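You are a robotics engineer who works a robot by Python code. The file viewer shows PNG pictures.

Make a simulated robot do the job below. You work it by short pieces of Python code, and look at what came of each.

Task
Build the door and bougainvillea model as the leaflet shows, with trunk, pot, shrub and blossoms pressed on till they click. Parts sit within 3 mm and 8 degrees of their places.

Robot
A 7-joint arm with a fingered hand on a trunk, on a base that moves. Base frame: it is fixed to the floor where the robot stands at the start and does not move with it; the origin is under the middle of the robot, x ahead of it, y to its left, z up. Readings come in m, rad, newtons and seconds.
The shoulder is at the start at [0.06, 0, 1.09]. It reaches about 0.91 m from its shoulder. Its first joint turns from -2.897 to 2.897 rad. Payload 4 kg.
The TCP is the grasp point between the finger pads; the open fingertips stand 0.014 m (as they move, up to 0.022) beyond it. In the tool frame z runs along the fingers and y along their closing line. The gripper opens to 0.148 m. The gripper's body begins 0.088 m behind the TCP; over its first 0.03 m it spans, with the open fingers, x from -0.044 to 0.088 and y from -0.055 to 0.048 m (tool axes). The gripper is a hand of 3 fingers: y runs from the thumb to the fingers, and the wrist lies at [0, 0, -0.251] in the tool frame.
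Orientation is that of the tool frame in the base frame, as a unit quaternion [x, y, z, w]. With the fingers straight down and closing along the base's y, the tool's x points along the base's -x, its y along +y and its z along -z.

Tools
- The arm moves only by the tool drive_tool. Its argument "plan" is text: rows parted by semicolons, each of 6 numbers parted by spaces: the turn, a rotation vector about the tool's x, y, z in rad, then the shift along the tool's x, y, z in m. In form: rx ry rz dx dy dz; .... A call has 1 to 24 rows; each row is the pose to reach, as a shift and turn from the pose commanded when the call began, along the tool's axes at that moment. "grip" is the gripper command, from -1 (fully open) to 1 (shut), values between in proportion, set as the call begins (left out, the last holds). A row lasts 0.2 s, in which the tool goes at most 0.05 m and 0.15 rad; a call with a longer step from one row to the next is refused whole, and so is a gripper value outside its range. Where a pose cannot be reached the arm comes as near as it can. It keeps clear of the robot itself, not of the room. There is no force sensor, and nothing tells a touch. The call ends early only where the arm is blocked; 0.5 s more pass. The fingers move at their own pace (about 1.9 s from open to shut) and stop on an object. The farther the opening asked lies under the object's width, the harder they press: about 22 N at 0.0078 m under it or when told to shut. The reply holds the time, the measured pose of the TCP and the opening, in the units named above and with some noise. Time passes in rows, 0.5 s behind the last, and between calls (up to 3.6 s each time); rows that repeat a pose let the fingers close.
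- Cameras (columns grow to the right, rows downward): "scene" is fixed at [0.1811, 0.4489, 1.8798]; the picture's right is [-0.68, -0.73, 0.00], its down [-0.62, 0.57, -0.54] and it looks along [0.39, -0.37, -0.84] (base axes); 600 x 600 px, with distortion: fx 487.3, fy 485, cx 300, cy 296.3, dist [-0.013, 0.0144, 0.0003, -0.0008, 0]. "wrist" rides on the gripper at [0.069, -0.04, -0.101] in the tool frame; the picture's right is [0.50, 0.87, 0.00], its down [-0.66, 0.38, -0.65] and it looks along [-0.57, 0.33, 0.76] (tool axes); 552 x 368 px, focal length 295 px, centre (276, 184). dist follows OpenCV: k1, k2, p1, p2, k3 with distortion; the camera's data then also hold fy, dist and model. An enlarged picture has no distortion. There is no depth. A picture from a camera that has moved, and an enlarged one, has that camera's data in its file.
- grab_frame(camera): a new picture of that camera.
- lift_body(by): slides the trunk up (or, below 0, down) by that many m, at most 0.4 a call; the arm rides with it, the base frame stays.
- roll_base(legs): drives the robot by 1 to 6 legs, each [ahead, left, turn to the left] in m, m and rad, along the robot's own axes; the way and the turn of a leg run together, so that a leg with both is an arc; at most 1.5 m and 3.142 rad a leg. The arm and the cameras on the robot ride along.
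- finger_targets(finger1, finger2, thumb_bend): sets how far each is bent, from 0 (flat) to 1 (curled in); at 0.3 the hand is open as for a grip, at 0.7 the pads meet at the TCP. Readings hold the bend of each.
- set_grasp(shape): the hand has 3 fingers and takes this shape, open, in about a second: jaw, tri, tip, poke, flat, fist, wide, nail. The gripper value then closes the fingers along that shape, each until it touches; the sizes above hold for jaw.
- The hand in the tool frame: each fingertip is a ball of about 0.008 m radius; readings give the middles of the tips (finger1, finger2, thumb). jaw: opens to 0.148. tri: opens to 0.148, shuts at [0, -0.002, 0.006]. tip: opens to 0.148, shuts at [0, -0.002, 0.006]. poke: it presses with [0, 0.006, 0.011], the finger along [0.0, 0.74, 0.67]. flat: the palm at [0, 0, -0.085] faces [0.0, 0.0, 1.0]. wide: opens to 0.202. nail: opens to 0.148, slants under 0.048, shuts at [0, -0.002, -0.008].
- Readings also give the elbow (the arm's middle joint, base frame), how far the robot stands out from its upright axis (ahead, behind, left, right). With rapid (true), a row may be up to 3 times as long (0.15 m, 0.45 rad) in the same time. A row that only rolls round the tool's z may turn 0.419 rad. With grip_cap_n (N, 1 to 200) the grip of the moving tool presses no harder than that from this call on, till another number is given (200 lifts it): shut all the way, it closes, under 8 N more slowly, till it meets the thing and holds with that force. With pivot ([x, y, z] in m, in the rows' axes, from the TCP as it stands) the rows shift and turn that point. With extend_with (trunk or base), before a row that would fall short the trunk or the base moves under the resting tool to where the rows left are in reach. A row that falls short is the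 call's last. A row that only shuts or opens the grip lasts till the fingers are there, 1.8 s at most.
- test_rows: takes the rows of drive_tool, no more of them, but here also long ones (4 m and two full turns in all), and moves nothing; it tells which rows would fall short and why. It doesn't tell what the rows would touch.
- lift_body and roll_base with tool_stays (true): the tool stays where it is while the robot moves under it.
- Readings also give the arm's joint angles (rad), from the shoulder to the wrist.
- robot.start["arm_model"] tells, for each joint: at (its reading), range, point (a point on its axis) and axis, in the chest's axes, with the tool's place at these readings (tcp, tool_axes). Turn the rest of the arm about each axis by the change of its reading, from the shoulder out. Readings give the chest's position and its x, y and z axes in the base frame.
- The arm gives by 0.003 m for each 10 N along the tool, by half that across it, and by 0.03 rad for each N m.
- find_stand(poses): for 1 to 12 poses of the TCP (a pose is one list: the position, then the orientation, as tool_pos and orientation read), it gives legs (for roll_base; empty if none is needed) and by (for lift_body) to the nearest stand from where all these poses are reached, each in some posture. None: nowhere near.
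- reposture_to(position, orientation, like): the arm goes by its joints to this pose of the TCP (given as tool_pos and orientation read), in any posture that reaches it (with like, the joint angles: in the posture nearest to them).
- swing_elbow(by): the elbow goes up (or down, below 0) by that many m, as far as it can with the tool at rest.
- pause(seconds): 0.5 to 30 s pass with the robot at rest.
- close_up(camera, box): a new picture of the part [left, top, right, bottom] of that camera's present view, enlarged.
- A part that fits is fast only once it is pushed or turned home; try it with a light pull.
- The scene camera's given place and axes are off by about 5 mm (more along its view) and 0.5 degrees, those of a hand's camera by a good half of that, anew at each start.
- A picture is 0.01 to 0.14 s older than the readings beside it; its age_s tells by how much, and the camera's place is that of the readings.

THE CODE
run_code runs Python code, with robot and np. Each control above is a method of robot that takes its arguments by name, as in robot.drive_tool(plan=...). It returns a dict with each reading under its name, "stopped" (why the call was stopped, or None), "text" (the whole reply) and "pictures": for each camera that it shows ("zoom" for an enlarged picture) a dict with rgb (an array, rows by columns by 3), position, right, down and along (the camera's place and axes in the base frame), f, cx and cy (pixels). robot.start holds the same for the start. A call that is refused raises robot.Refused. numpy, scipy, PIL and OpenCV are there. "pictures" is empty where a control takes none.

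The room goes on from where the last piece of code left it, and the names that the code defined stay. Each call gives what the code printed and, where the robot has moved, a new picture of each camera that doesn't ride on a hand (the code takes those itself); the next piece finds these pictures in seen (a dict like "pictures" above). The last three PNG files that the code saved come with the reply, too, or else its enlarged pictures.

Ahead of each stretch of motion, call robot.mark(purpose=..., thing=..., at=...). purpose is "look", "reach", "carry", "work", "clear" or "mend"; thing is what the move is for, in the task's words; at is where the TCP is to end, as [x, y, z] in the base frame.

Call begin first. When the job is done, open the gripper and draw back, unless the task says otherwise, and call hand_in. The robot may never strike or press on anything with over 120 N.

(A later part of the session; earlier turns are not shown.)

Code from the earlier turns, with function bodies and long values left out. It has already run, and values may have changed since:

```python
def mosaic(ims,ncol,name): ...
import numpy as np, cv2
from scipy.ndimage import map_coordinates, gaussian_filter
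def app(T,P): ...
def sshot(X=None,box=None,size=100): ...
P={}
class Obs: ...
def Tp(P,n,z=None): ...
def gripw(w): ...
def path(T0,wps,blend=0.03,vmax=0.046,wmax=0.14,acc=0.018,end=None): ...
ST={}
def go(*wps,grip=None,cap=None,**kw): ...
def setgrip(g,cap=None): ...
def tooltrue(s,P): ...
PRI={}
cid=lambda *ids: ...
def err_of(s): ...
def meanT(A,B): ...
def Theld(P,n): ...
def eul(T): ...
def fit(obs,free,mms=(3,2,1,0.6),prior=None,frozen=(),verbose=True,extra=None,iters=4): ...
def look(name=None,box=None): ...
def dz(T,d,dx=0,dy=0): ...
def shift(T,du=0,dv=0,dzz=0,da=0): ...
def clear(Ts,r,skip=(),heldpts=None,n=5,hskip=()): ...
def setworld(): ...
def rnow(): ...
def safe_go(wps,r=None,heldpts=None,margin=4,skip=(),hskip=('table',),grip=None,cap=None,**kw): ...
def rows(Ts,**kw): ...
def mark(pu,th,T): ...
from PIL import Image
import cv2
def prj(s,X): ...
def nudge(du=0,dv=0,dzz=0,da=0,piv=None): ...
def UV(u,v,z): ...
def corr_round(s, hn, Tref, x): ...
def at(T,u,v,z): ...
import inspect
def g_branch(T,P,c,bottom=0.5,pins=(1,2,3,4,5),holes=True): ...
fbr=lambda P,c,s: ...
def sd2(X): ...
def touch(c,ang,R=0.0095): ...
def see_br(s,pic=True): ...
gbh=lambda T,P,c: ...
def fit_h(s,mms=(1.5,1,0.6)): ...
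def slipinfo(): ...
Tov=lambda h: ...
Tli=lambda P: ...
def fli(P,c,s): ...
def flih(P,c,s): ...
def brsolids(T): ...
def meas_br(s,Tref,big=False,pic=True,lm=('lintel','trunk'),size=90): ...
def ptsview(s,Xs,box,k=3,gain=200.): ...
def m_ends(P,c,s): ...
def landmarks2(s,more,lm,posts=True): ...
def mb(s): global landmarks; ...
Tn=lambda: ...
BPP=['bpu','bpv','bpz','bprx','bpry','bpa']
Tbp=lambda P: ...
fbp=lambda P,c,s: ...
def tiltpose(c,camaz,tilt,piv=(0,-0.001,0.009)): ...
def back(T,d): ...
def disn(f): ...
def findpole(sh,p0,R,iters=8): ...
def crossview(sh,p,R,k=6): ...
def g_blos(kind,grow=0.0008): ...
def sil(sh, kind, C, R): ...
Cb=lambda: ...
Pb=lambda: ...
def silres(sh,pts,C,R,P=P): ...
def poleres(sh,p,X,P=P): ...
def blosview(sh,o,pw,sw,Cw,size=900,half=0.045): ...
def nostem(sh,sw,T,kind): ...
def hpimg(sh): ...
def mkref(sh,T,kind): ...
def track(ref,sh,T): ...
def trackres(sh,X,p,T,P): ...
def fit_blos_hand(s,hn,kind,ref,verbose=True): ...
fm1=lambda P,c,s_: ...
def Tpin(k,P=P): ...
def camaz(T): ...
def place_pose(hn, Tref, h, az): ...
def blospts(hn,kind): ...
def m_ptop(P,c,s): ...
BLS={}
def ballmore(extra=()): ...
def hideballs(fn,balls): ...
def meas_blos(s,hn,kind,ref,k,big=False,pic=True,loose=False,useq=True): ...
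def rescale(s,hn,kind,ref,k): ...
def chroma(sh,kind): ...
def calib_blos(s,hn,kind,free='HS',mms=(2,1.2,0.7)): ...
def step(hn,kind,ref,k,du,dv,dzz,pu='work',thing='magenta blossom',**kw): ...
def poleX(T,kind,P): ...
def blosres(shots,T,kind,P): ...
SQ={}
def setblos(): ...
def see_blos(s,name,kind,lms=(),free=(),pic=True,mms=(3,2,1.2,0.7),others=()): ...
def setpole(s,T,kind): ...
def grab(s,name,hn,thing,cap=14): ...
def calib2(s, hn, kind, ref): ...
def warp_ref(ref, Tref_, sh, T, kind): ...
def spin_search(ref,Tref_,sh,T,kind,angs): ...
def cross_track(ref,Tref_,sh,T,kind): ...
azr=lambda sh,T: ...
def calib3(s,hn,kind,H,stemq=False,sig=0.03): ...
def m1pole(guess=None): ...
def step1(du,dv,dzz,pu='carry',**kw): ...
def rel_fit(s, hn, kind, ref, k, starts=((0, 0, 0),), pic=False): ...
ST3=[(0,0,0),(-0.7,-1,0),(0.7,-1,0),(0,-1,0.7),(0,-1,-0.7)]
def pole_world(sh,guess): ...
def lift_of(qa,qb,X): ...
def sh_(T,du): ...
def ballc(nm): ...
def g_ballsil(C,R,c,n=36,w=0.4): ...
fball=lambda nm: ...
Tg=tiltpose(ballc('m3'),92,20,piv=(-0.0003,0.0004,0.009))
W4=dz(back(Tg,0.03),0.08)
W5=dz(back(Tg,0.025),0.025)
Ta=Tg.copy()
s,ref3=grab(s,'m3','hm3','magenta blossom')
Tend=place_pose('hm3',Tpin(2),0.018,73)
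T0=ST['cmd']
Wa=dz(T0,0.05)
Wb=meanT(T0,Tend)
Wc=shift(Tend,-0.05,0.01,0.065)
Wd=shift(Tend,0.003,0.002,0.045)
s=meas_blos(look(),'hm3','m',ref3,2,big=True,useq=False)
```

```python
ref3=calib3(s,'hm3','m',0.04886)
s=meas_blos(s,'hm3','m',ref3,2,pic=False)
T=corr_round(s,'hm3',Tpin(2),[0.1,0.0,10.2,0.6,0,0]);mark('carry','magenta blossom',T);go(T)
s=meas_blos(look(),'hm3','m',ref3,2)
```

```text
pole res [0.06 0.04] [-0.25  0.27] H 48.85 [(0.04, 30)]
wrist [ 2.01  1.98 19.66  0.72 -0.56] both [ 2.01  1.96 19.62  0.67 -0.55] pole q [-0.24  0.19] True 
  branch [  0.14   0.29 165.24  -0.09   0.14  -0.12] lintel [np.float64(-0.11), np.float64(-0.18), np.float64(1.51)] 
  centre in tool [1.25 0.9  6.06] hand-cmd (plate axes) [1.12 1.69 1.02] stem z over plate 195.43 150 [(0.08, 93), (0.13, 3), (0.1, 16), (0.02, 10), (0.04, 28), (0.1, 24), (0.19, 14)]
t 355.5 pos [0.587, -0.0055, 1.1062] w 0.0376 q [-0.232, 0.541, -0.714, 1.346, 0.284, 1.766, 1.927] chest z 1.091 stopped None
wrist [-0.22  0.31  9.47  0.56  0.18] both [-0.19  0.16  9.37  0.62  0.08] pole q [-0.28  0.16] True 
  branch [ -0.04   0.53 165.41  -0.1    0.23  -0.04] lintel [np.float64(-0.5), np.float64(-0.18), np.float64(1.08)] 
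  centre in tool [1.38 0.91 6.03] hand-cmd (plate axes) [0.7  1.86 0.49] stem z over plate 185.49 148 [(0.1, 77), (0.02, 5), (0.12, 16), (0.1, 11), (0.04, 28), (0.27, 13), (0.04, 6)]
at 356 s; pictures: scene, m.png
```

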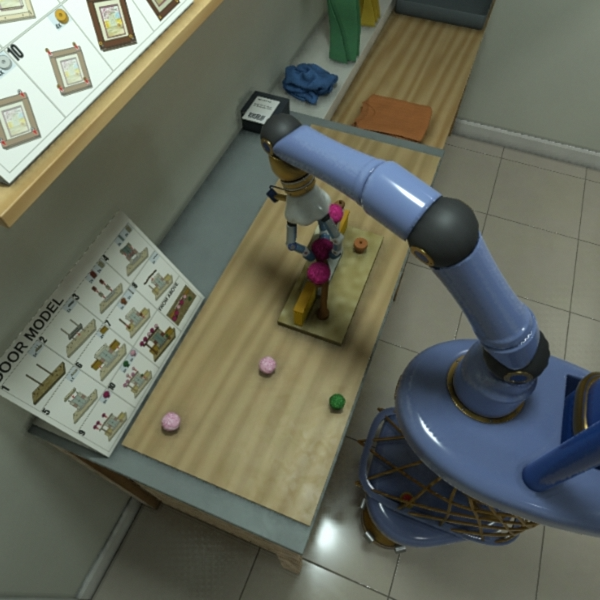

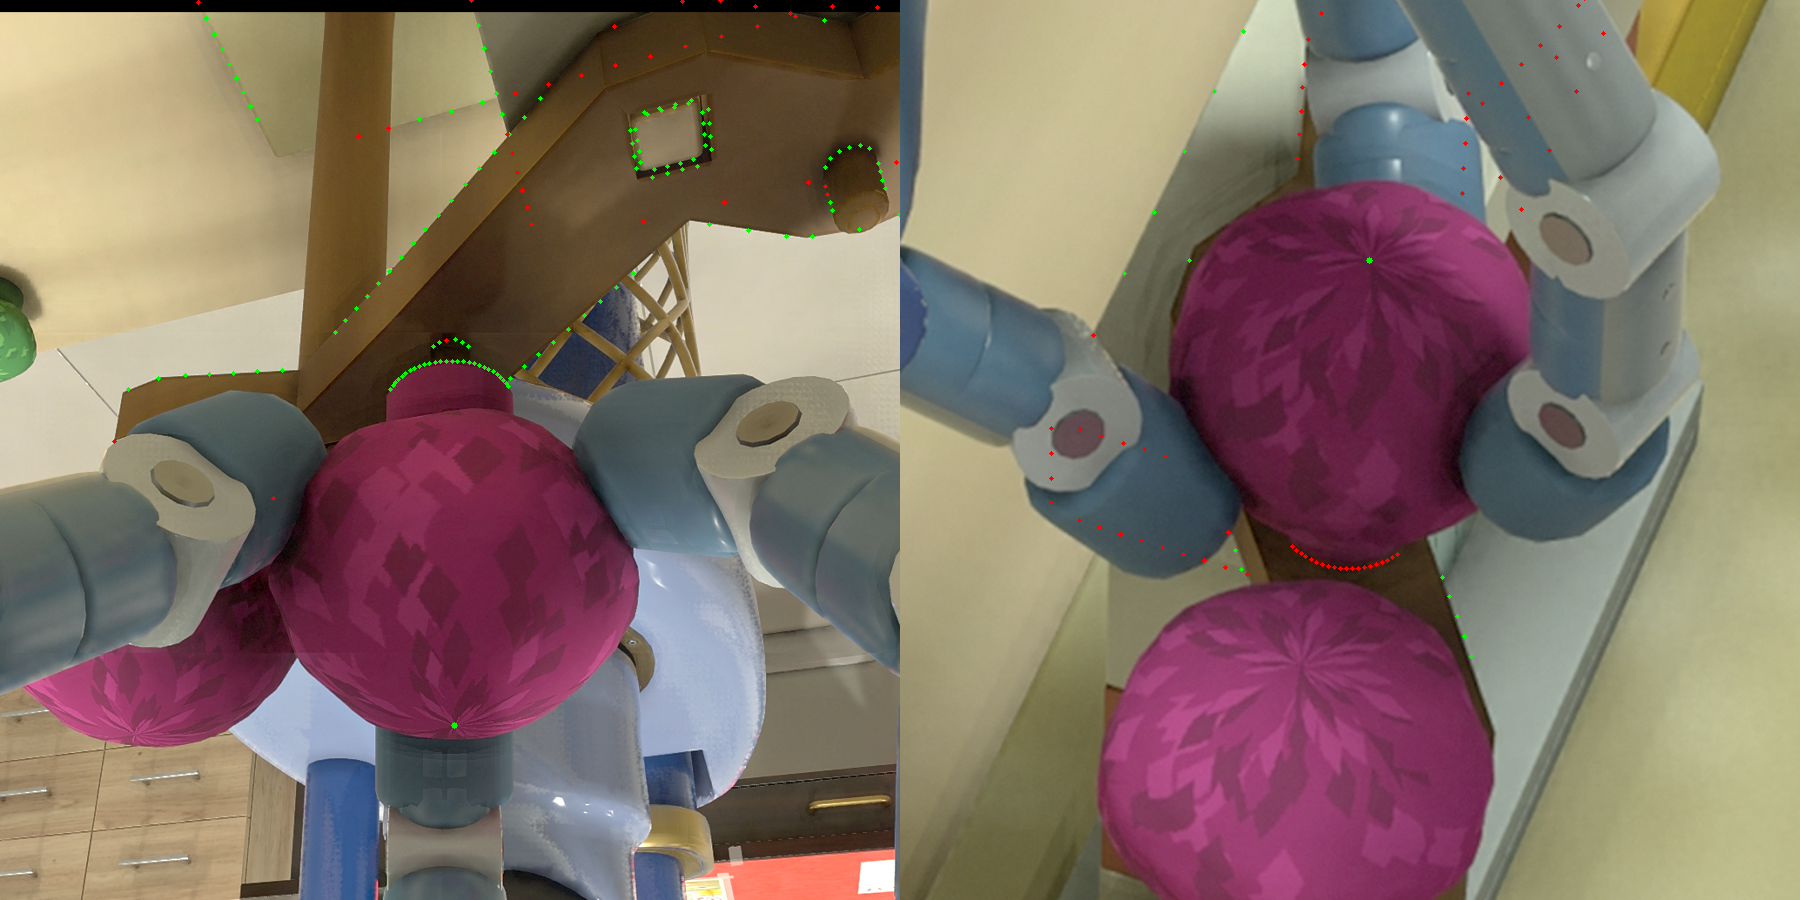

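```python
s=step('hm3','m',ref3,2,0.15,-0.3,-3.0,pu='carry')
```

```text
t 356.2 pos [0.5879, -0.005, 1.1047] w 0.0376 q [-0.23, 0.541, -0.714, 1.351, 0.284, 1.759, 1.923] chest z 1.091 stopped None
wrist [0.48 0.33 7.91 0.71 0.62] both [0.51 0.14 7.72 0.77 0.48] pole q [-0.19  0.07] True 
  branch [  0.06   0.52 165.48  -0.06   0.24  -0.05] lintel [np.float64(-0.42), np.float64(-0.18), np.float64(0.69)] 
  centre in tool [1.35 0.89 5.95] hand-cmd (plate axes) [1.59 2.01 1.83] stem z over plate 183.91 149 [(0.12, 76), (0.0, 5), (0.05, 16), (0.05, 10), (0.04, 28), (0.2, 16), (0.06, 6)]
at 356 s; pictures: scene, a.png
```

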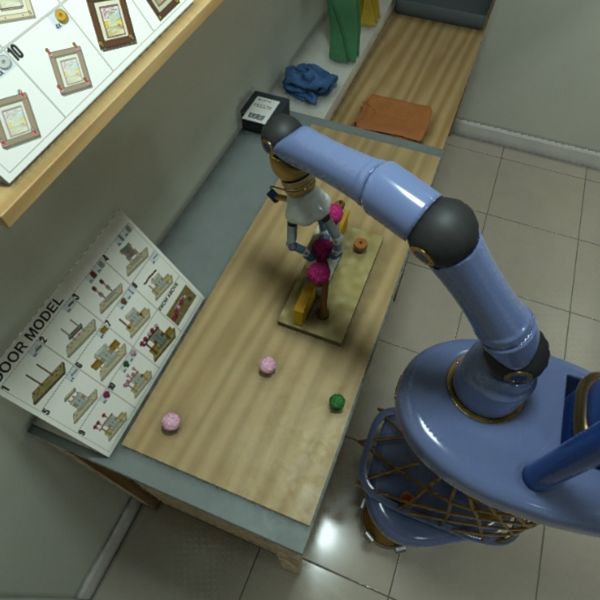

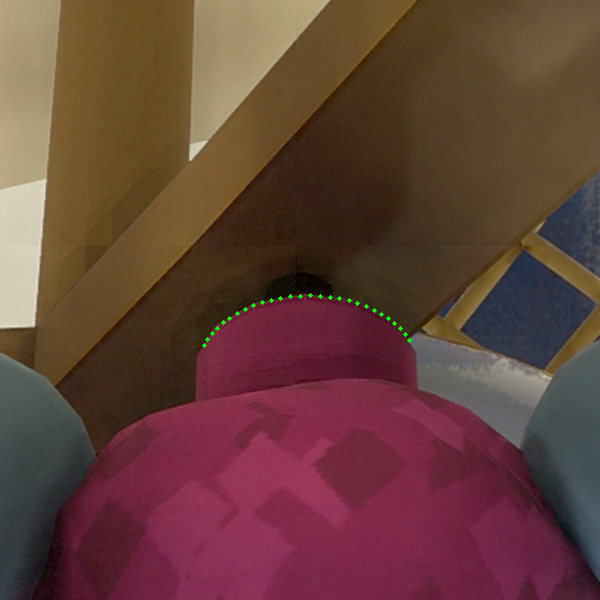

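```python
s=step('hm3','m',ref3,2,-0.7,-0.2,-0.2,pu='carry')
```

```text
t 356.7 pos [0.5878, -0.0044, 1.103] w 0.0376 q [-0.234, 0.539, -0.712, 1.354, 0.284, 1.756, 1.927] chest z 1.091 stopped None
wrist [-0.39  0.01  7.04  0.63  0.38] both [-0.36 -0.15  6.85  0.63  0.21] pole q [-0.13  0.07] True 
  branch [  0.11   0.47 165.56  -0.03   0.26  -0.15] lintel [np.float64(-0.36), np.float64(-0.18), np.float64(0.85)] 
  centre in tool [1.41 0.93 6.  ] hand-cmd (plate axes) [1.24 2.09 1.31] stem z over plate 183.13 148 [(0.1, 75), (0.01, 5), (0.04, 16), (0.02, 11), (0.04, 24), (0.15, 17), (0.04, 7)]
at 357 s; pictures: scene, a.png
```

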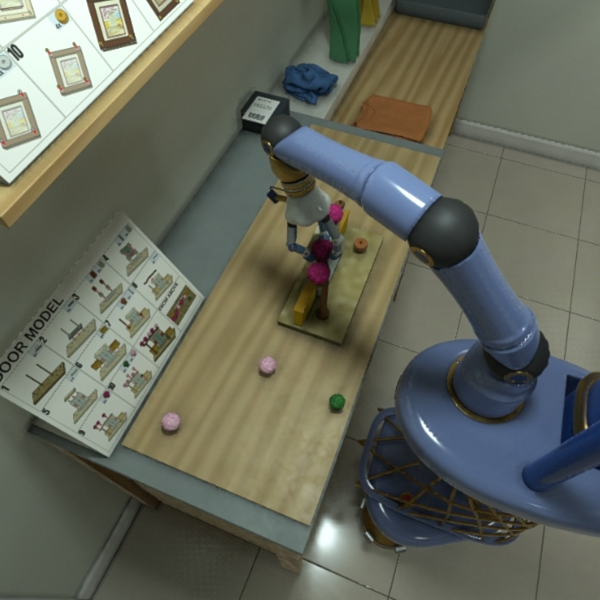

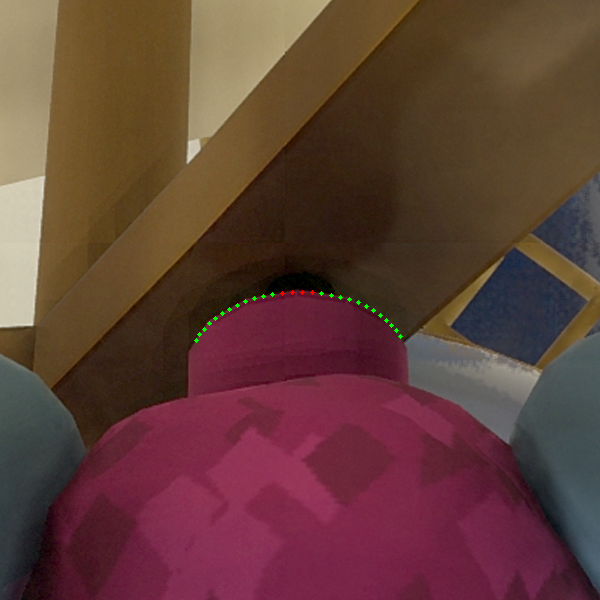

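```python
s=step('hm3','m',ref3,2,0.1,0,-5.6,pu='carry')
```

```text
t 357.2 pos [0.5877, -0.0038, 1.0996] w 0.0376 q [-0.236, 0.541, -0.712, 1.365, 0.284, 1.745, 1.925] chest z 1.091 stopped None
wrist [-0.5   0.04  2.99  0.66  0.6 ] both [-0.43 -0.23  2.68  0.68  0.36] pole q [-0.14  0.07] True 
  branch [  0.16   0.61 165.51  -0.08   0.17  -0.04] lintel [np.float64(-0.37), np.float64(-0.24), np.float64(0.08)] 
  centre in tool [1.4  0.93 6.  ] hand-cmd (plate axes) [1.17 2.   2.58] stem z over plate 178.79 148 [(0.09, 71), (0.01, 6), (0.11, 16), (0.04, 11), (0.04, 19), (0.19, 17), (0.03, 6)]
at 357 s; pictures: scene, a.png
```

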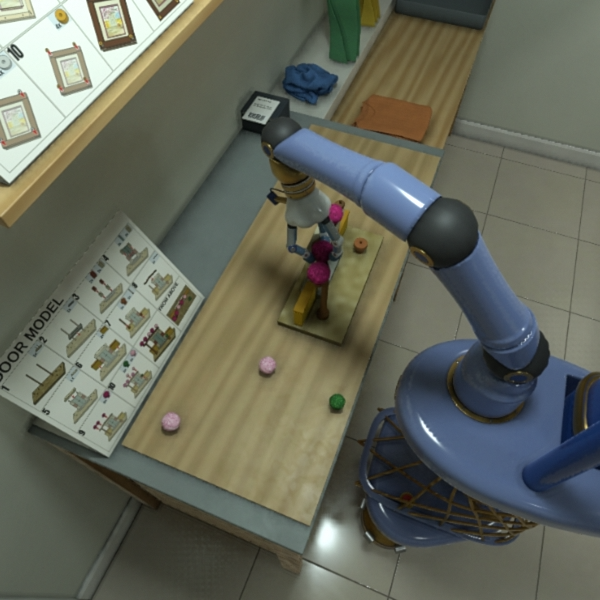

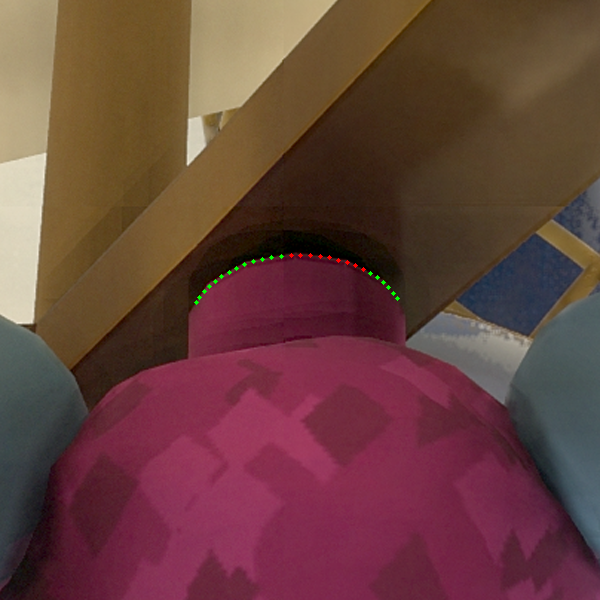

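```python
T=nudge(0.2,0,-7.0);mark('work','magenta blossom',T);rows([nudge(0.2,0,-3.0),nudge(0.2,0,-5.0),T])
s=meas_blos(look(),'hm3','m',ref3,2);sprev=s;rel_fit(s,'hm3','m',ref3,2,ST3)
```

```text
t 358.0 pos [0.5886, -0.0052, 1.0948] w 0.038 q [-0.234, 0.546, -0.71, 1.372, 0.288, 1.735, 1.923] chest z 1.0913 stopped None
wrist [-0.32 -0.26  0.18 -0.64  0.8 ] both [-0.24 -0.55 -0.16 -0.62  0.56] pole q [-0.08 -0.04] True 
  branch [  0.21   0.55 165.45  -0.06   0.16   0.07] lintel [np.float64(-0.28), np.float64(-0.16), np.float64(1.81)] 
  centre in tool [1.25 0.98 5.05] hand-cmd (plate axes) [1.28 1.86 5.72] stem z over plate 175.88 148 [(0.08, 71), (0.02, 6), (0.13, 16), (0.1, 11), (0.17, 22), (0.19, 16), (0.03, 6)]
blossom on pin [-0.56  0.35  1.05 -1.28  1.55] score 62 [(0.06, 76)] branch vs plate [  0.33   1.08 166.1    0.6   -0.81   0.89]
at 358 s; pictures: scene, m.png
```

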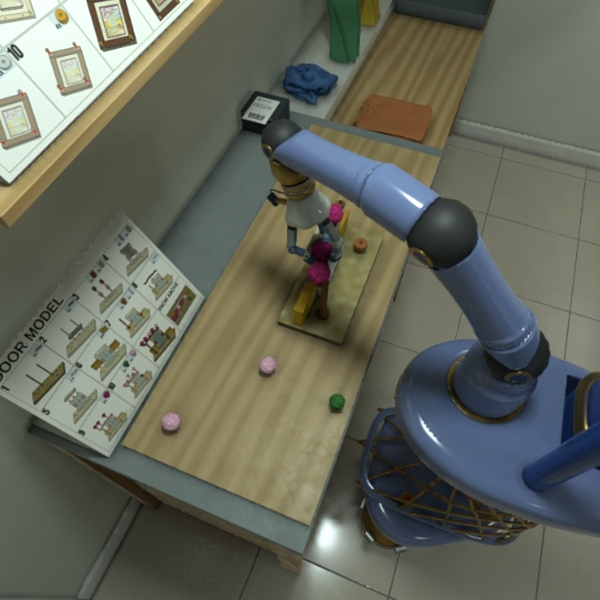

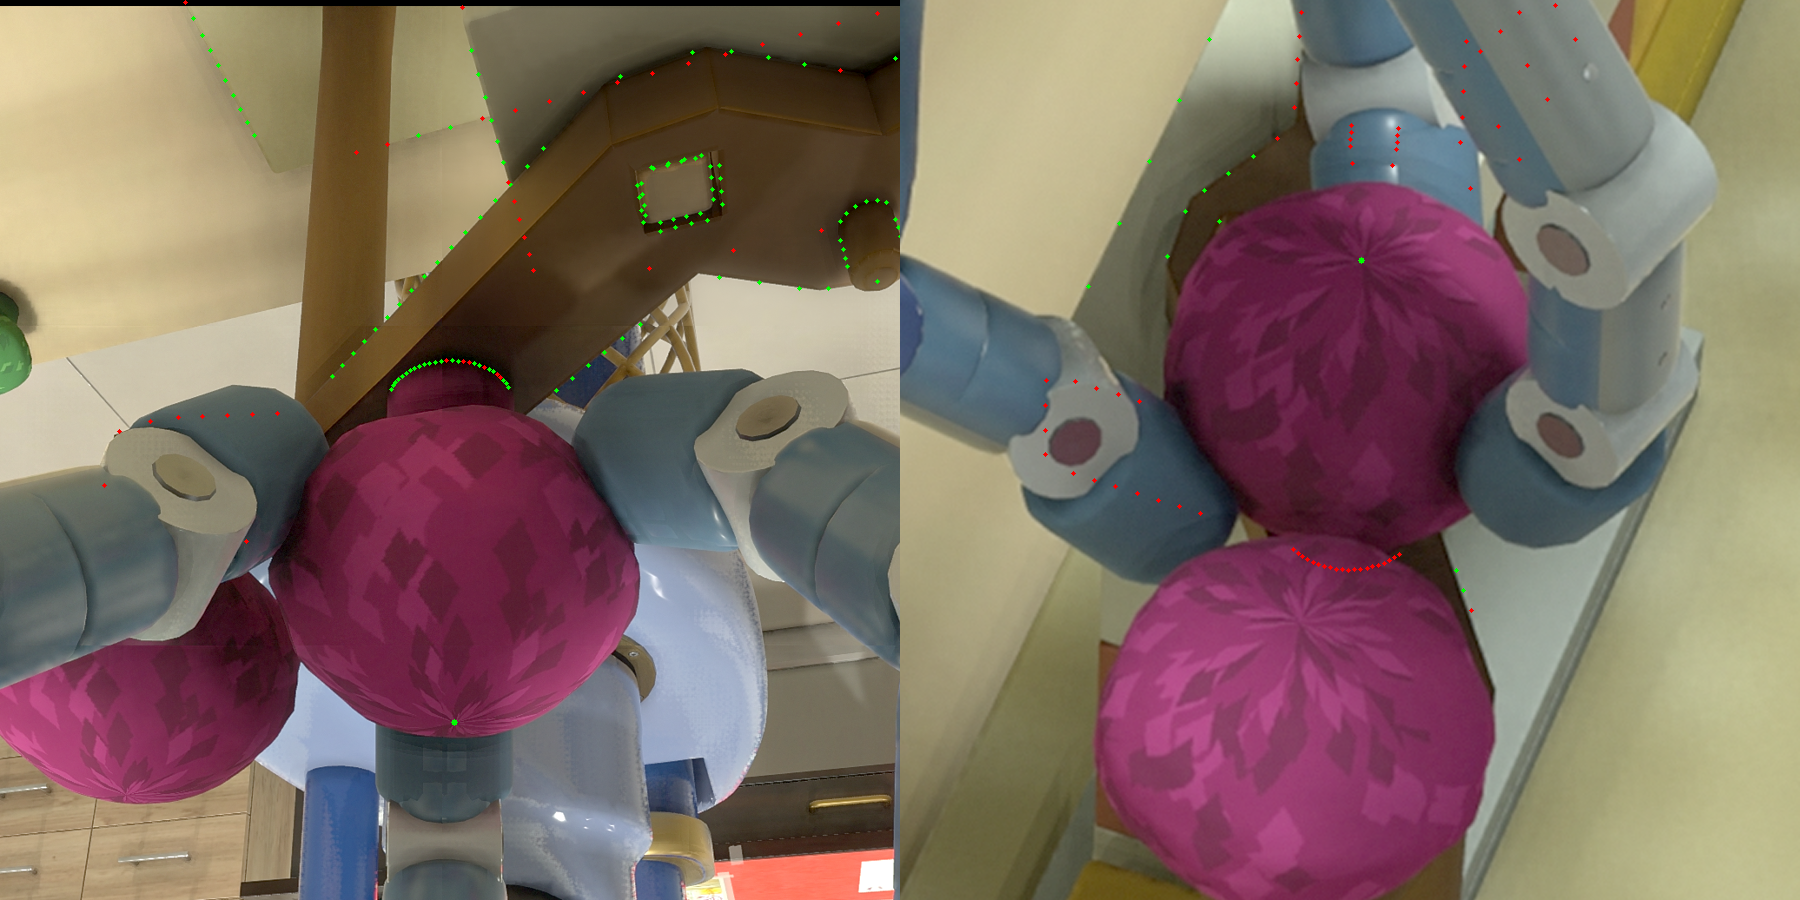

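```python
X1=app(Tpin(1),np.array([0,0,0.0486]));X2=app(Tpin(2),np.array([0,0,0.0486]));qa=sshot((X1+X2)/2,size=66)
T=nudge(0,0,7.4);mark('work','magenta blossom',T);rows([nudge(0,0,3.0),nudge(0,0,5.5),T])
s=look();rel_fit(s,'hm3','m',ref3,2,ST3);qb=sshot((X1+X2)/2,size=66);print('held');lift_of(qa,qb,X2);print('neighbour');lift_of(qa,qb,X1)
mosaic([blosview(sprev,[],None,None,Tpin(2)[:3,3],size=700,half=0.05),blosview(s,[],None,None,Tpin(2)[:3,3],size=700,half=0.05)],2,'m.png')
```

```text
t 358.9 pos [0.5875, -0.0044, 1.098] w 0.0378 q [-0.234, 0.543, -0.71, 1.367, 0.286, 1.744, 1.925] chest z 1.0909 stopped None
blossom on pin [-0.5   0.08  0.69 -0.81  1.07] score 68 [(0.06, 76)] branch vs plate [ -1.    -0.24 167.31   0.53  -0.17   0.24]
held
image up 1.04 right 0.29 (1 mm lift gives 0.54 )
neighbour
image up 1.03 right 0.36 (1 mm lift gives 0.54 )
at 359 s; pictures: scene, m.png
```

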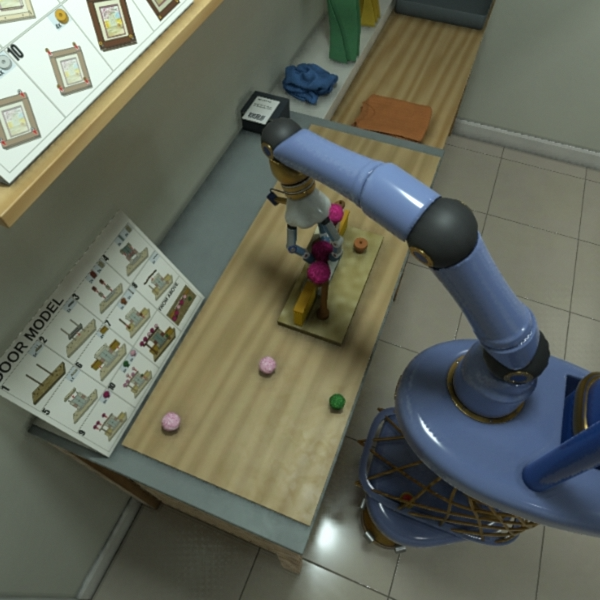

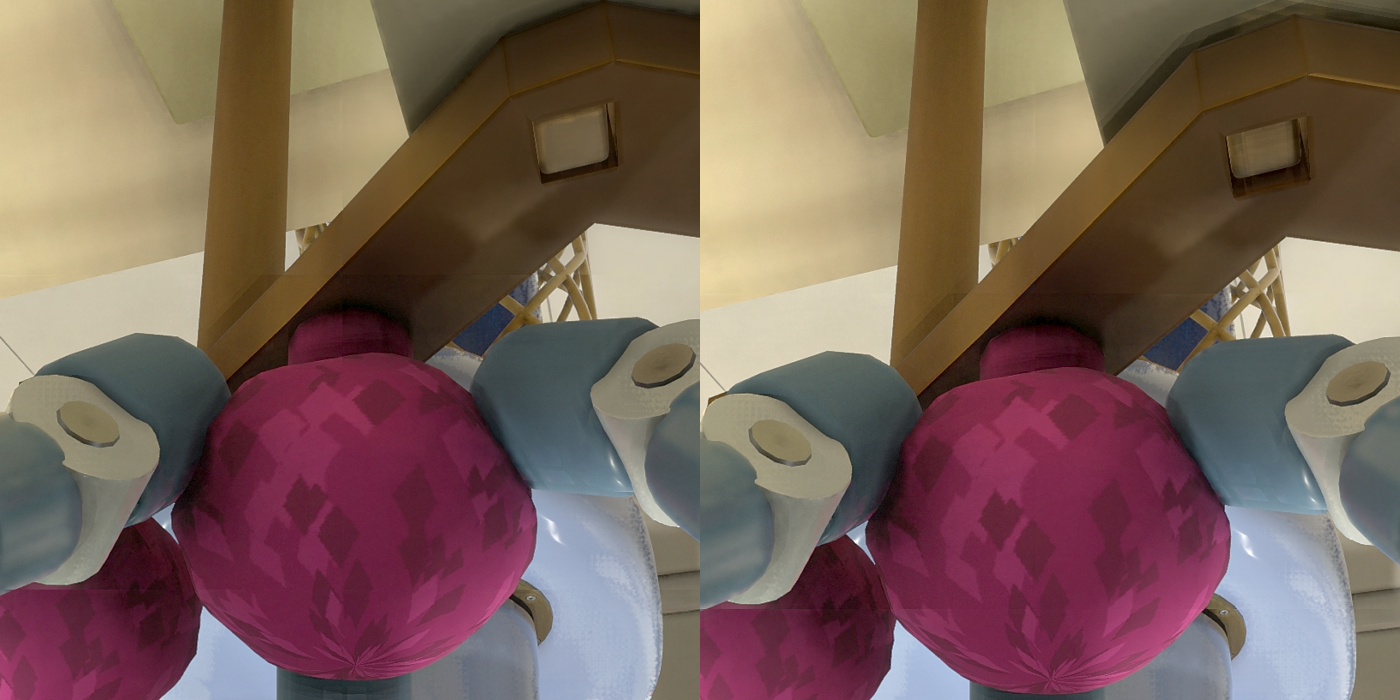

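```python
T=nudge(0,0,-3.6);mark('work','magenta blossom',T);go(T)
s=look();qb=sshot((X1+X2)/2,size=66);lift_of(qa,qb,X2);lift_of(qa,qb,X1)
for k_,v in zip(BPP,[0.0002,0.0003,0.1653,0,0.002,0]): P[k_]=v
BLS['m3']=(2,'m');setblos()
C3=app(Tpin(3),np.array([0,0,0.025]))
for tilt in (0,12,22,30):
    for az in (86,92,98,104):
        o=[]
        for r in (0.023,0.029):
            cl=clear([tiltpose(C3,az,tilt,piv=(0,0.0005,0.007))]*2,np.array([r]*3),n=3);o.append([(a,b[:5],c) for a,b,c,d in cl])
        print(tilt,az,o)
Image.fromarray(crossview(qb,prj(qb,(X1+X2)/2)[0],200,2)).save('a.png')
```

```text
t 359.3 pos [0.587, -0.004, 1.0972] w 0.0378 q [-0.234, 0.545, -0.71, 1.37, 0.286, 1.737, 1.923] chest z 1.0911 stopped None
image up -0.06 right -0.0 (1 mm lift gives 0.54 )
image up -0.04 right 0.02 (1 mm lift gives 0.54 )
0 86 [[(-6.1, 'on_m1', 'f1d'), (9.8, 'on_m3', 'thd'), (13.8, 'branc', 'thd')], [(-8.0, 'on_m1', 'f1d'), (9.7, 'on_m3', 'thd'), (12.3, 'st_m1', 'f1d')]]
0 92 [[(-3.0, 'on_m1', 'f1d'), (6.5, 'on_m3', 'thd'), (13.8, 'branc', 'thd')], [(-4.4, 'on_m1', 'f1d'), (5.9, 'on_m3', 'thd'), (13.7, 'branc', 'thd')]]
0 98 [[(0.3, 'on_m1', 'f1d'), (3.0, 'on_m3', 'thd'), (13.8, 'branc', 'thd')], [(-0.7, 'on_m1', 'f1d'), (2.0, 'on_m3', 'thd'), (13.7, 'branc', 'thd')]]
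0 104 [[(-0.3, 'on_m3', 'thd'), (3.5, 'on_m1', 'f1d'), (13.8, 'branc', 'thd')], [(-1.8, 'on_m3', 'thd'), (3.0, 'on_m1', 'f1d'), (13.7, 'branc', 'thd')]]
12 86 [[(-5.9, 'on_m1', 'f1d'), (10.7, 'on_m3', 'thd'), (11.1, 'branc', 'thd')], [(-7.7, 'on_m1', 'f1d'), (10.3, 'on_m3', 'thd'), (10.5, 'branc', 'thd')]]
12 92 [[(-2.5, 'on_m1', 'f1d'), (7.3, 'on_m3', 'thd'), (11.1, 'branc', 'thd')], [(-3.9, 'on_m1', 'f1d'), (6.6, 'on_m3', 'thd'), (10.5, 'branc', 'thd')]]
12 98 [[(1.0, 'on_m1', 'f1d'), (3.9, 'on_m3', 'thd'), (11.1, 'branc', 'thd')], [(-0.0, 'on_m1', 'f1d'), (2.8, 'on_m3', 'thd'), (10.5, 'branc', 'thd')]]
12 104 [[(0.3, 'on_m3', 'thd'), (4.3, 'on_m1', 'f1d'), (11.1, 'branc', 'thd')], [(-1.2, 'on_m3', 'thd'), (3.7, 'on_m1', 'f1d'), (10.5, 'branc', 'thd')]]
22 86 [[(-5.7, 'on_m1', 'f1d'), (9.1, 'branc', 'thd'), (9.6, 'postL', 'thd')], [(-7.4, 'on_m1', 'f1d'), (7.9, 'branc', 'thd'), (8.8, 'postL', 'thd')]]
22 92 [[(-2.0, 'on_m1', 'f1d'), (7.8, 'on_m3', 'thd'), (9.1, 'branc', 'thd')], [(-3.4, 'on_m1', 'f1d'), (6.9, 'on_m3', 'thd'), (7.9, 'branc', 'thd')]]
22 98 [[(1.4, 'on_m1', 'f1d'), (4.4, 'on_m3', 'thd'), (9.1, 'branc', 'thd')], [(0.3, 'on_m1', 'f1d'), (3.2, 'on_m3', 'thd'), (7.9, 'branc', 'thd')]]
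22 104 [[(0.7, 'on_m3', 'thd'), (4.7, 'on_m1', 'f1d'), (9.1, 'branc', 'thd')], [(-0.8, 'on_m3', 'thd'), (3.9, 'on_m1', 'f1d'), (7.9, 'branc', 'thd')]]
30 86 [[(-5.4, 'on_m1', 'f1d'), (7.5, 'branc', 'thd'), (8.1, 'postL', 'thd')], [(-7.1, 'on_m1', 'f1d'), (6.0, 'branc', 'thd'), (6.8, 'postL', 'thd')]]
30 92 [[(-1.7, 'on_m1', 'f1d'), (7.5, 'branc', 'thd'), (7.9, 'on_m3', 'thd')], [(-3.1, 'on_m1', 'f1d'), (6.0, 'branc', 'thd'), (6.8, 'on_m3', 'thd')]]
30 98 [[(1.7, 'on_m1', 'f1d'), (4.6, 'on_m3', 'thd'), (7.5, 'branc', 'thd')], [(0.5, 'on_m1', 'f1d'), (3.3, 'on_m3', 'thd'), (6.0, 'branc', 'thd')]]
30 104 [[(1.0, 'on_m3', 'thd'), (4.8, 'on_m1', 'f1d'), (7.5, 'branc', 'thd')], [(-0.5, 'on_m3', 'thd'), (3.8, 'on_m1', 'f1d'), (6.0, 'branc', 'thd')]]
at 359 s; pictures: scene, a.png
```

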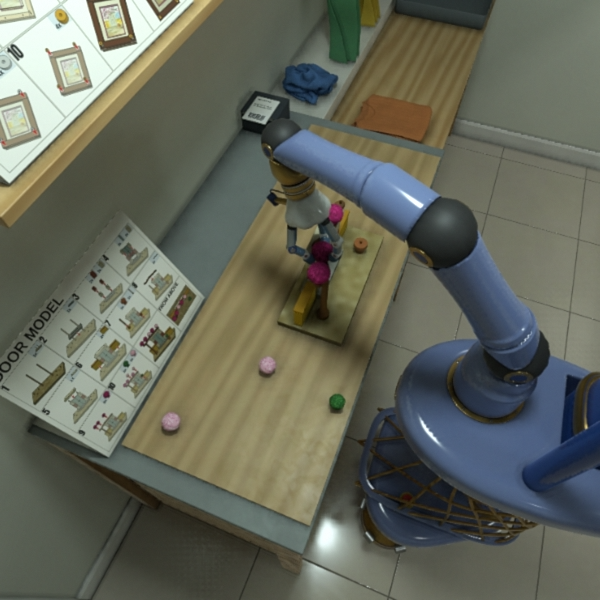

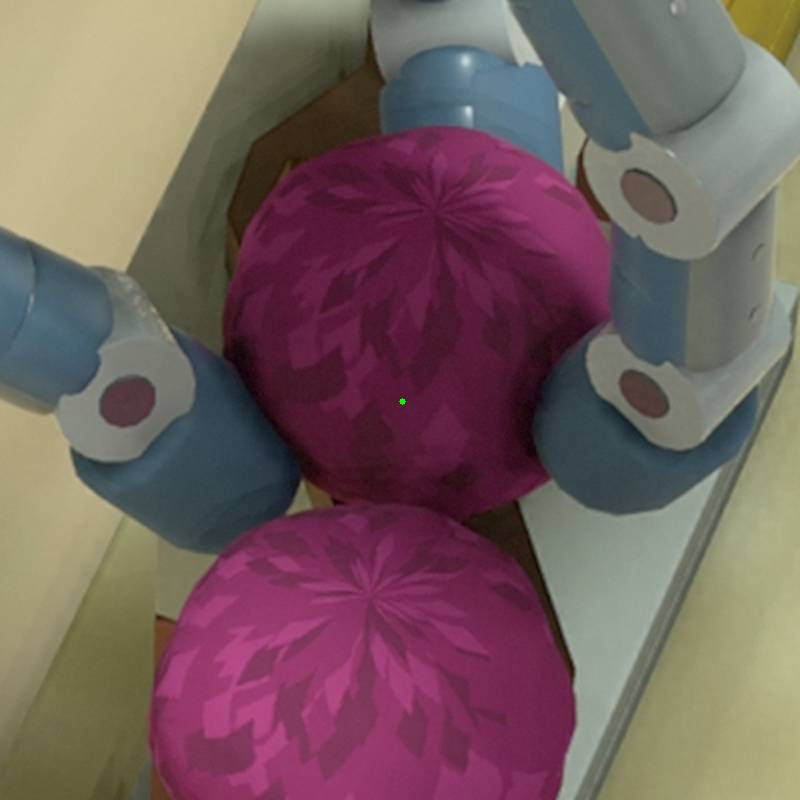

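```python
src=inspect.getsource(sil).replace("'p':0.05","'p':-0.1");exec(src)
for nm in ('p1','p2'):
    q=SQ[nm];Cw=lambda P_:app(Tp(P_,nm),np.array([0,0,P_['pC']]))
    for it in range(3):
        sp=sil(q,'p',Cw(P),P['pR']);fit([],[nm+'x',nm+'y','pR'],mms=(1,),extra=lambda P_:silres(q,sp,Cw(P_),P_['pR'],P_)/0.001,verbose=False)
    print(nm,len(sp),round(P['pR']*1000,2),round(np.std(silres(q,sp,Cw(P),P['pR']))*1000,2))
P['pS']=0.00886;P['pH']=0.0425;setworld()
Tg=tiltpose(ballc('p1'),98,20,piv=(0,0.0006,0.0085));T0=ST['cmd']
W1=back(T0,0.03);W2=shift(back(T0,0.055),-0.03,0.02,0.03);W3=at(Tg,0.11,0.61,W2[2,3]-0.02);W4=dz(back(Tg,0.03),0.08);W5=dz(back(Tg,0.022),0.022)
print(clear([T0]+path(T0,[W1,W2,W3,W4,W5]),np.array([0.036]*3),n=4))
mark('clear','magenta blossom',W1);setgrip(gripw(0.056))
mark('reach','pink blossom',W5);safe_go([W1,W2,W3,W4,W5],margin=2)
s=look();see_blos(s,'p1','p',free=('pS',))
```

```text
p1 66 19.48 1.01
p2 68 19.39 0.78
[(2.0, 'on_m3', 'f1d', np.float64(0.01)), (7.4, 'branch', 'f1d', np.float64(0.0)), (10.0, 'on_m2', 'thd', np.float64(0.0)), (14.2, 'postL', 'f1d', np.float64(0.0))]
t 360.7 pos [0.5876, -0.0033, 1.0957] w 0.0566 q [-0.236, 0.545, -0.71, 1.374, 0.286, 1.733, 1.923] chest z 1.091 stopped None
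[[0.0316, 0.018, 0.0055], [-0.0307, 0.0175, 0.0064], [-0.0005, -0.0352, 0.0041]] [0.55, 0.55, 0.54]
clear [(2.4, 'on_m3', 'f1d', 0.01), (7.4, 'branch', 'f1d', 0.0), (9.8, 'on_m2', 'thd', 0.0), (14.1, 'postL', 'f1d', 0.0)]
t 364.2 pos [0.5611, 0.197, 0.9392] w 0.0572 q [-0.237, 0.777, -0.042, 1.312, 0.051, 1.395, 2.157] chest z 1.0893 stopped None
centre in tool [ 1.97 -2.34 51.67] sil 0.84 -0.57 59 [(0.08, 28)] err [ 3.99 -1.07 -0.49 -0.28  0.61  0.06] cam [np.float64(2.0), np.float64(-0.2), np.float64(-0.9), np.float64(0.5), np.float64(0.8), np.float64(-0.0)]
at 364 s; pictures: scene, a.png
```

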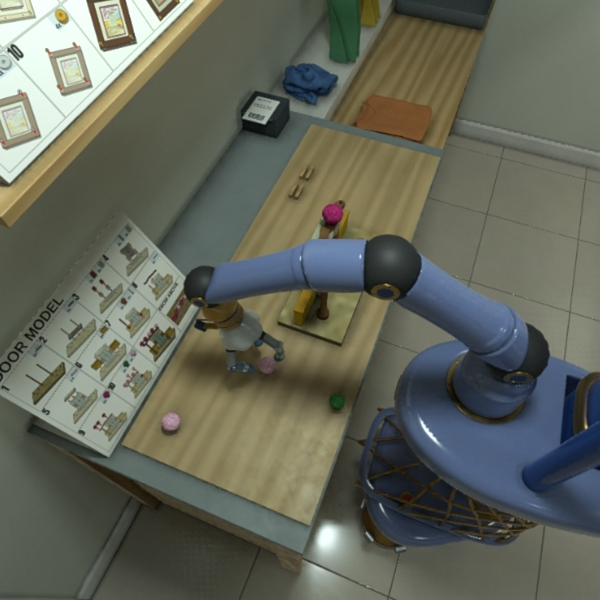

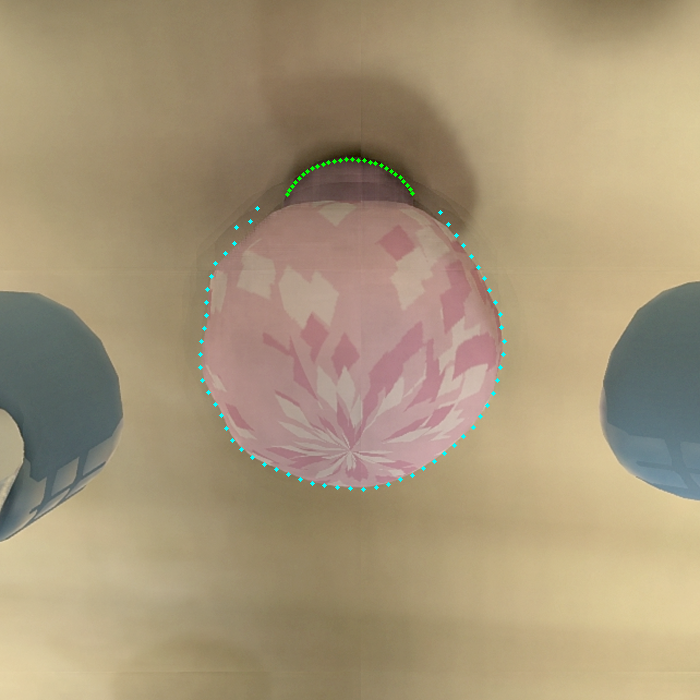

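```python
_sil=sil
def sil(sh,kind,C,R):
    if kind!='p': return _sil(sh,kind,C,R)
    c,z=prj(sh,C);rp=R*sh['f']/z;im=cv2.GaussianBlur(sh['rgb'].astype(np.float32),(0,0),1.2)+3;f=np.log(im[...,2]/im[...,1]);out=[]
    for a in np.arange(0,360,5):
        t=np.linspace(0.82,1.18,91)*rp;e=np.array([np.cos(np.radians(a)),np.sin(np.radians(a))]);xy=c+t[:,None]*e
        v=map_coordinates(f,[xy[:,1],xy[:,0]],order=1,mode='nearest');lo=np.median(v[-10:]);hi=np.percentile(v[:25],20)
        if hi-lo<0.08: continue
        k=np.where(v>(lo+hi)/2)[0][-1];p=xy[k]
        if k>85 or (sh.get('cam')=='wrist' and sh['mask'][int(p[1]/2),int(p[0]/2)]): continue
        out.append(p)
    return np.array(out)
P.update(polex=0.,poley=0.,pR=0.0187);q=SQ['p1'];T_=lambda P_:Tp(P_,'p1')
pw=findpole(s,findpole(s,prj(s,poleX(T_(P),'p',P))[0],45),26);pq=findpole(q,findpole(q,prj(q,poleX(T_(P),'p',P))[0],45),26)
fp1=lambda P,c,s_:g_blos('p',0.0003)(Tp(P,'p1'),P,c);pr=dict(PRI);pr.update({n:(0,0.003 if i<2 else 0.001 if i==2 else 0.003) for i,n in enumerate(cid(s['id']))})
for it in range(2):
    shots=[(s,pw,nostem(s,sil(s,'p',ballc('p1'),P['pR']),T_(P),'p')),(q,pq,sil(q,'p',ballc('p1'),P['pR']))];ob=[Obs(s,fp1)]
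    fit(ob,cid(s['id'])+['p1x','p1y','pH','pS','pR','pC'],mms=(1.5,0.7),prior=pr,extra=lambda P_:blosres(shots,T_(P_),'p',P_)*1.5,verbose=it==1)
print(eul(err_of(s)))
mosaic([blosview(s,ob,pw,shots[0][2],ballc('p1'),size=700,half=0.035),blosview(q,[],pq,shots[1][2],ballc('p1'),size=700,half=0.035)],2,'m.png')
```

```text
cw223_0=2.75(0.35)  cw223_1=0.83(0.29)  cw223_2=0.01(0.96)  cw223_3=-0.18(2.15)  cw223_4=0.14(2.74)  cw223_5=0.05(2.87)  p1x=555.81(0.16)  p1y=191.65(0.14)  pH=41.15(0.28)  pS=9.28(0.11)  pR=18.77(0.20)  pC=23.55(0.56)
med|res| mm, n: [(0.08, 28)]
[ 4.75 -0.04  0.44 -0.32  0.58  0.06]
at 364 s; pictures: m.png
```

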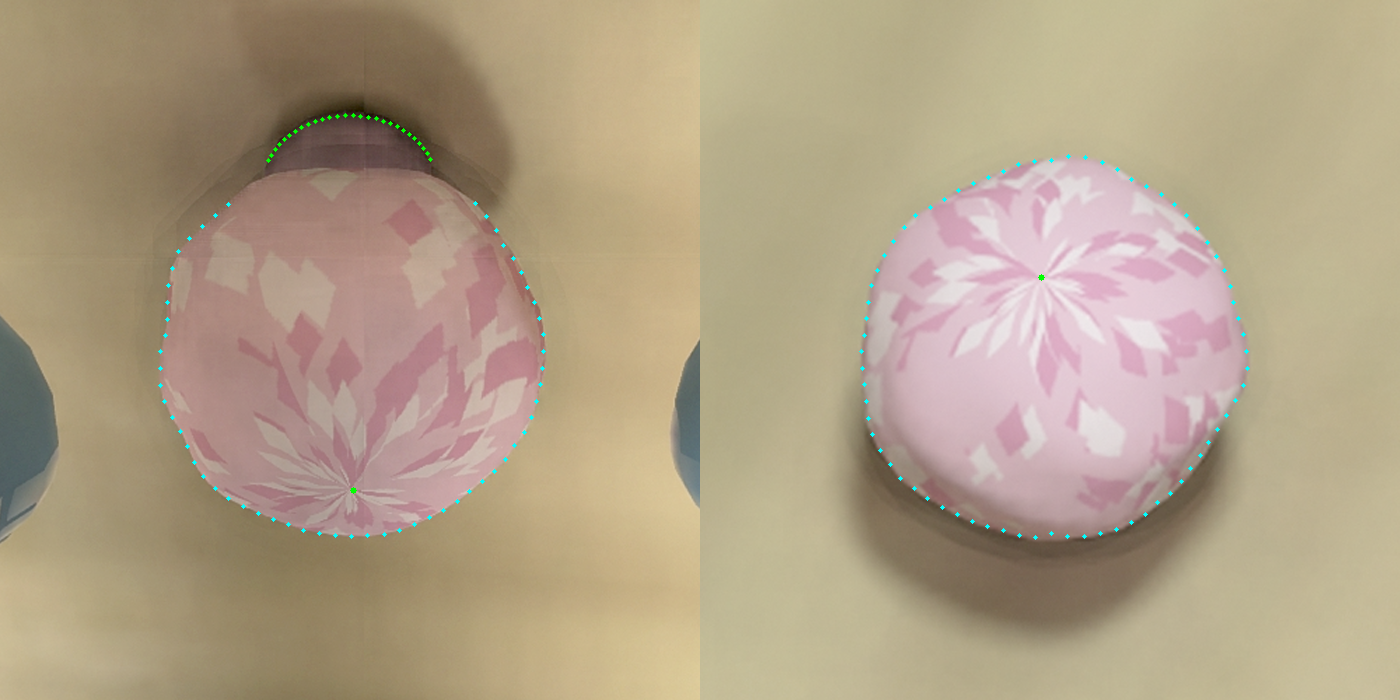

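```python
import inspect
P['pS']=0.0089
Tg=tiltpose(ballc('p1'),98,20,piv=(0,0.0006,0.0085)); Ta=Tg.copy(); Ta[:3,3]-=tooltrue(s,P)[:3,3]-s['cmd'][:3,3]
print(eul(np.linalg.inv(ST['cmd'])@Ta))
mark('reach','pink blossom',Ta)
safe_go([back(Ta,0.022),Ta],skip=('p1',),margin=4,blend=0.012); s=look(); see_blos(s,'p1','p')
```

```text
[ 3.21 -3.07 43.44  0.   -0.    0.  ]
clear [(8.7, 'table', 'f1d', 1.0), (67.0, 'plate', 'f1m', 1.0), (82.2, 'wBp', 'f1m', 1.0), (100.8, 'pin_wl2', 'f1m', 1.0)]
t 365.2 pos [0.5521, 0.1914, 0.8982] w 0.0572 q [-0.243, 0.805, -0.045, 1.4, 0.056, 1.279, 2.154] chest z 1.0893 stopped None
centre in tool [ 0.35 -0.33 10.1 ] sil 0.46 -0.12 50 [(0.05, 28)] err [ 4.28  0.85 -1.15 -0.24  0.69  0.  ] cam [np.float64(2.0), np.float64(0.7), np.float64(0.0), np.float64(0.1), np.float64(0.1), np.float64(-0.0)]
at 365 s; pictures: scene, a.png
```

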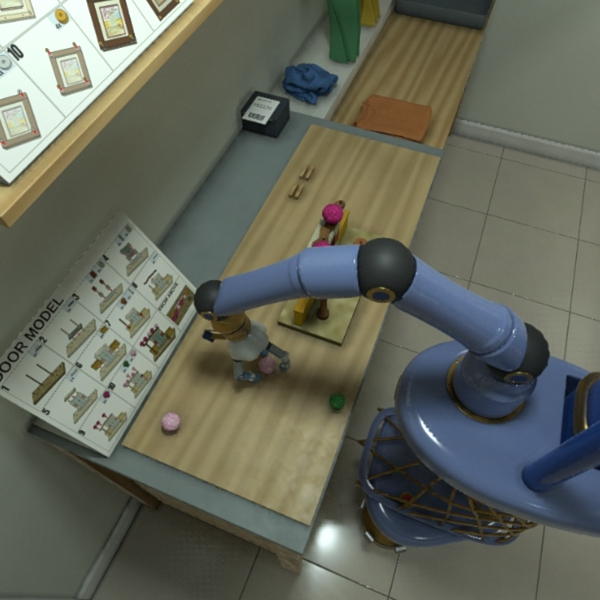

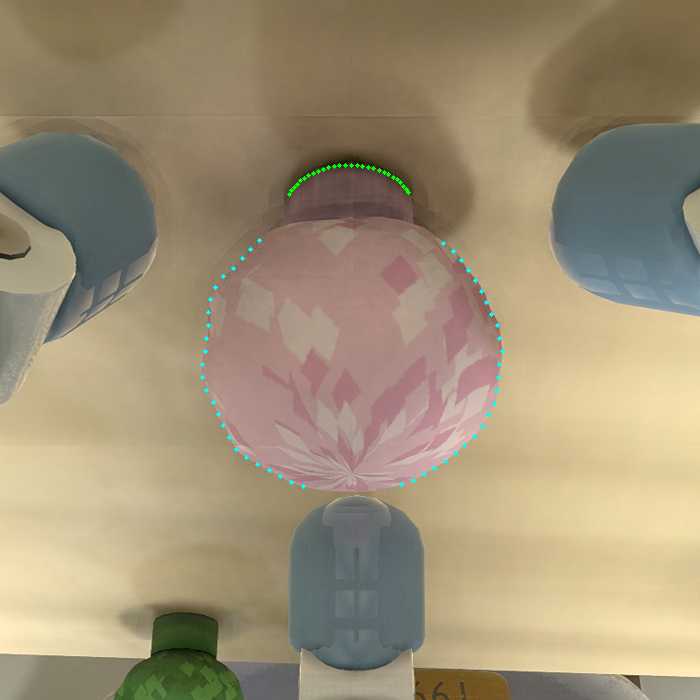

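```python
print(ST['r']['fingertips'])
s,ref=grab(s,'p1','hp1','pink blossom')
print((app(Theld(P,'hp1'),np.array([0,0,P['pC']]))*1000).round(2))
```

```text
[[0.0316, 0.018, 0.0055], [-0.0307, 0.0175, 0.0064], [-0.0005, -0.0352, 0.0041]]
pole [np.float64(-0.28), np.float64(-0.24), np.float64(41.38)]
t 367.0 pos [0.5522, 0.1915, 0.8985] w 0.0339 q [-0.243, 0.803, -0.045, 1.4, 0.056, 1.279, 2.154] chest z 1.0893 stopped None
368.0 [[0.0192, 0.0108, 0.0047], [-0.0192, 0.0107, 0.0046], [-0.0003, -0.0243, 0.005]] 0.0339
tracked 95 rms px 0.052 pole [-0.14 -0.24] [(0.04, 30)] centre in tool [ 0.26 -0.69  8.97] world tilt [ 4.32 -0.65]
[ 0.26 -0.69  8.97]
at 368 s; pictures: scene, a.png
```

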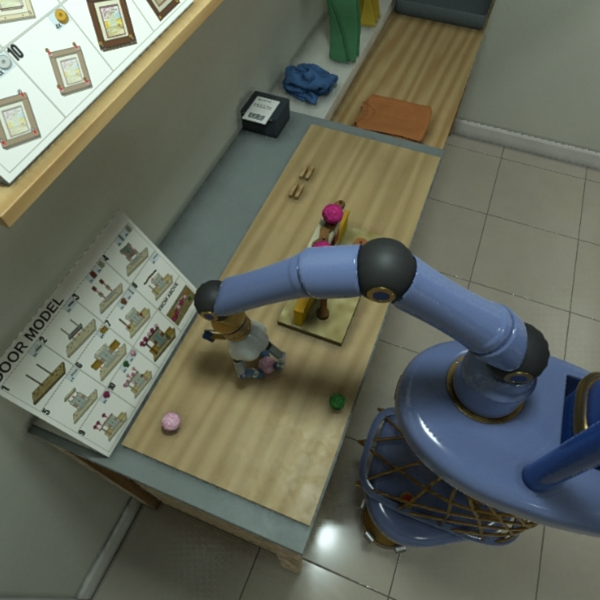

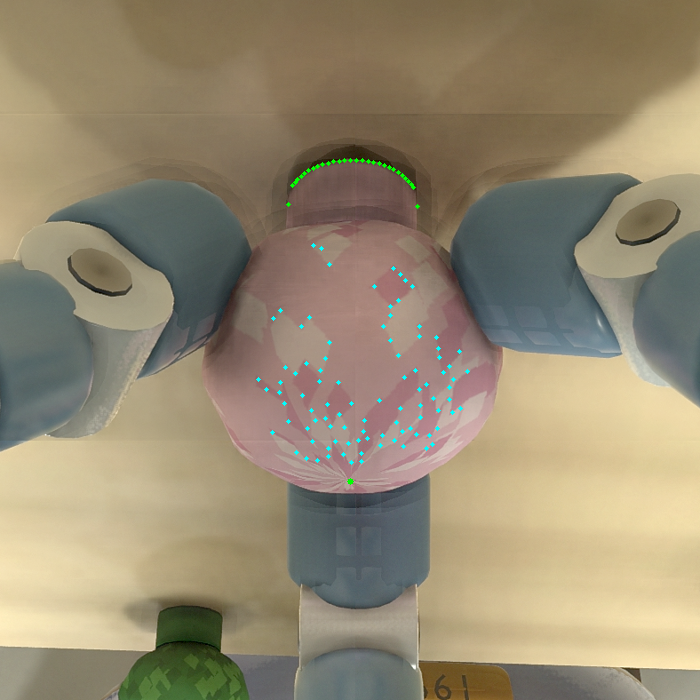

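```python
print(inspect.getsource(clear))
print(rnow())
hp_=blospts('hp1','p')
for az in range(88,114,3):
    out=[]
    for h in (0.018,0.008,0.0,-0.002):
        T=place_pose('hp1',Tpin(3),h,az);cl=clear([T,T],rnow(),skip=(),n=1);out.append((cl[0][:3]))
    T=place_pose('hp1',Tpin(3),0,az)
    print(az,out,np.degrees(np.arccos(-T[2,2])).round(1), clear([T,T],0.029,n=1)[0][:3])
```

```text
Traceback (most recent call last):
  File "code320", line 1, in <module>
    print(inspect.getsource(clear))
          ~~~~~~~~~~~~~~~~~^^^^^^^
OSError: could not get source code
at 368 s; pictures: none, as the robot has not moved
```

```python
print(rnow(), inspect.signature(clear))
for az in range(88,114,3):
    out=[]
    for h in (0.018,0.008,0.0,-0.002):
        T=place_pose('hp1',Tpin(3),h,az);cl=clear([T,T],rnow(),skip=(),n=1);out.append((cl[0][:3]))
    T=place_pose('hp1',Tpin(3),0,az)
    print(az,out,np.degrees(np.arccos(-T[2,2])).round(1), clear([T,T],0.029,n=1)[0][:3])
```

```text
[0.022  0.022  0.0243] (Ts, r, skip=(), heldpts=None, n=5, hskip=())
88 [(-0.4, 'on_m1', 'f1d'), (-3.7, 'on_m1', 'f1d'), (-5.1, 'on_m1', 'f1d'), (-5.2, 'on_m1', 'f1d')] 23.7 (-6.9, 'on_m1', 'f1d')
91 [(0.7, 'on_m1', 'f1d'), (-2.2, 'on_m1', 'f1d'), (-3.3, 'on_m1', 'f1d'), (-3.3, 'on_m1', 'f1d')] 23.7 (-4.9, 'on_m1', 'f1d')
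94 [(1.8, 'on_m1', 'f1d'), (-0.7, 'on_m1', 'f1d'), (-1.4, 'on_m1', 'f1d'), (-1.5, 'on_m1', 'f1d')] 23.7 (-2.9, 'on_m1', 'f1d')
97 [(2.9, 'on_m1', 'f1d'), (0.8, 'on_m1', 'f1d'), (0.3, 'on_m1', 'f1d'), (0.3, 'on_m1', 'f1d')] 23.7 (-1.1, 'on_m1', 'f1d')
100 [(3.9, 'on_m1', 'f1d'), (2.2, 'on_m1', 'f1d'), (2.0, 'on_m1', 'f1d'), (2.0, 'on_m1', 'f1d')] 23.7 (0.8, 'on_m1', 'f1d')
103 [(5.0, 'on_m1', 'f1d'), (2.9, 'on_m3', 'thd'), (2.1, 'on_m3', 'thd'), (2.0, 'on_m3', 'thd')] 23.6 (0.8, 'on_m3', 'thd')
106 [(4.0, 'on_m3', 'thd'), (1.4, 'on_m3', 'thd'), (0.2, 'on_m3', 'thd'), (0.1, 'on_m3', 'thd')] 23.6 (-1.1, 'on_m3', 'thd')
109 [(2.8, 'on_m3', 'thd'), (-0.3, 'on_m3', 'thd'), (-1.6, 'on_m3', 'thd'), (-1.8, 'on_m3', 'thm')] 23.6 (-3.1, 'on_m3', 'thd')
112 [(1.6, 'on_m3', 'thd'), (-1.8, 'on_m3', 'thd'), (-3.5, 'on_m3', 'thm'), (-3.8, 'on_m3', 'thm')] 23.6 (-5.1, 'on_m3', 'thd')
at 368 s; pictures: none, as the robot has not moved
```

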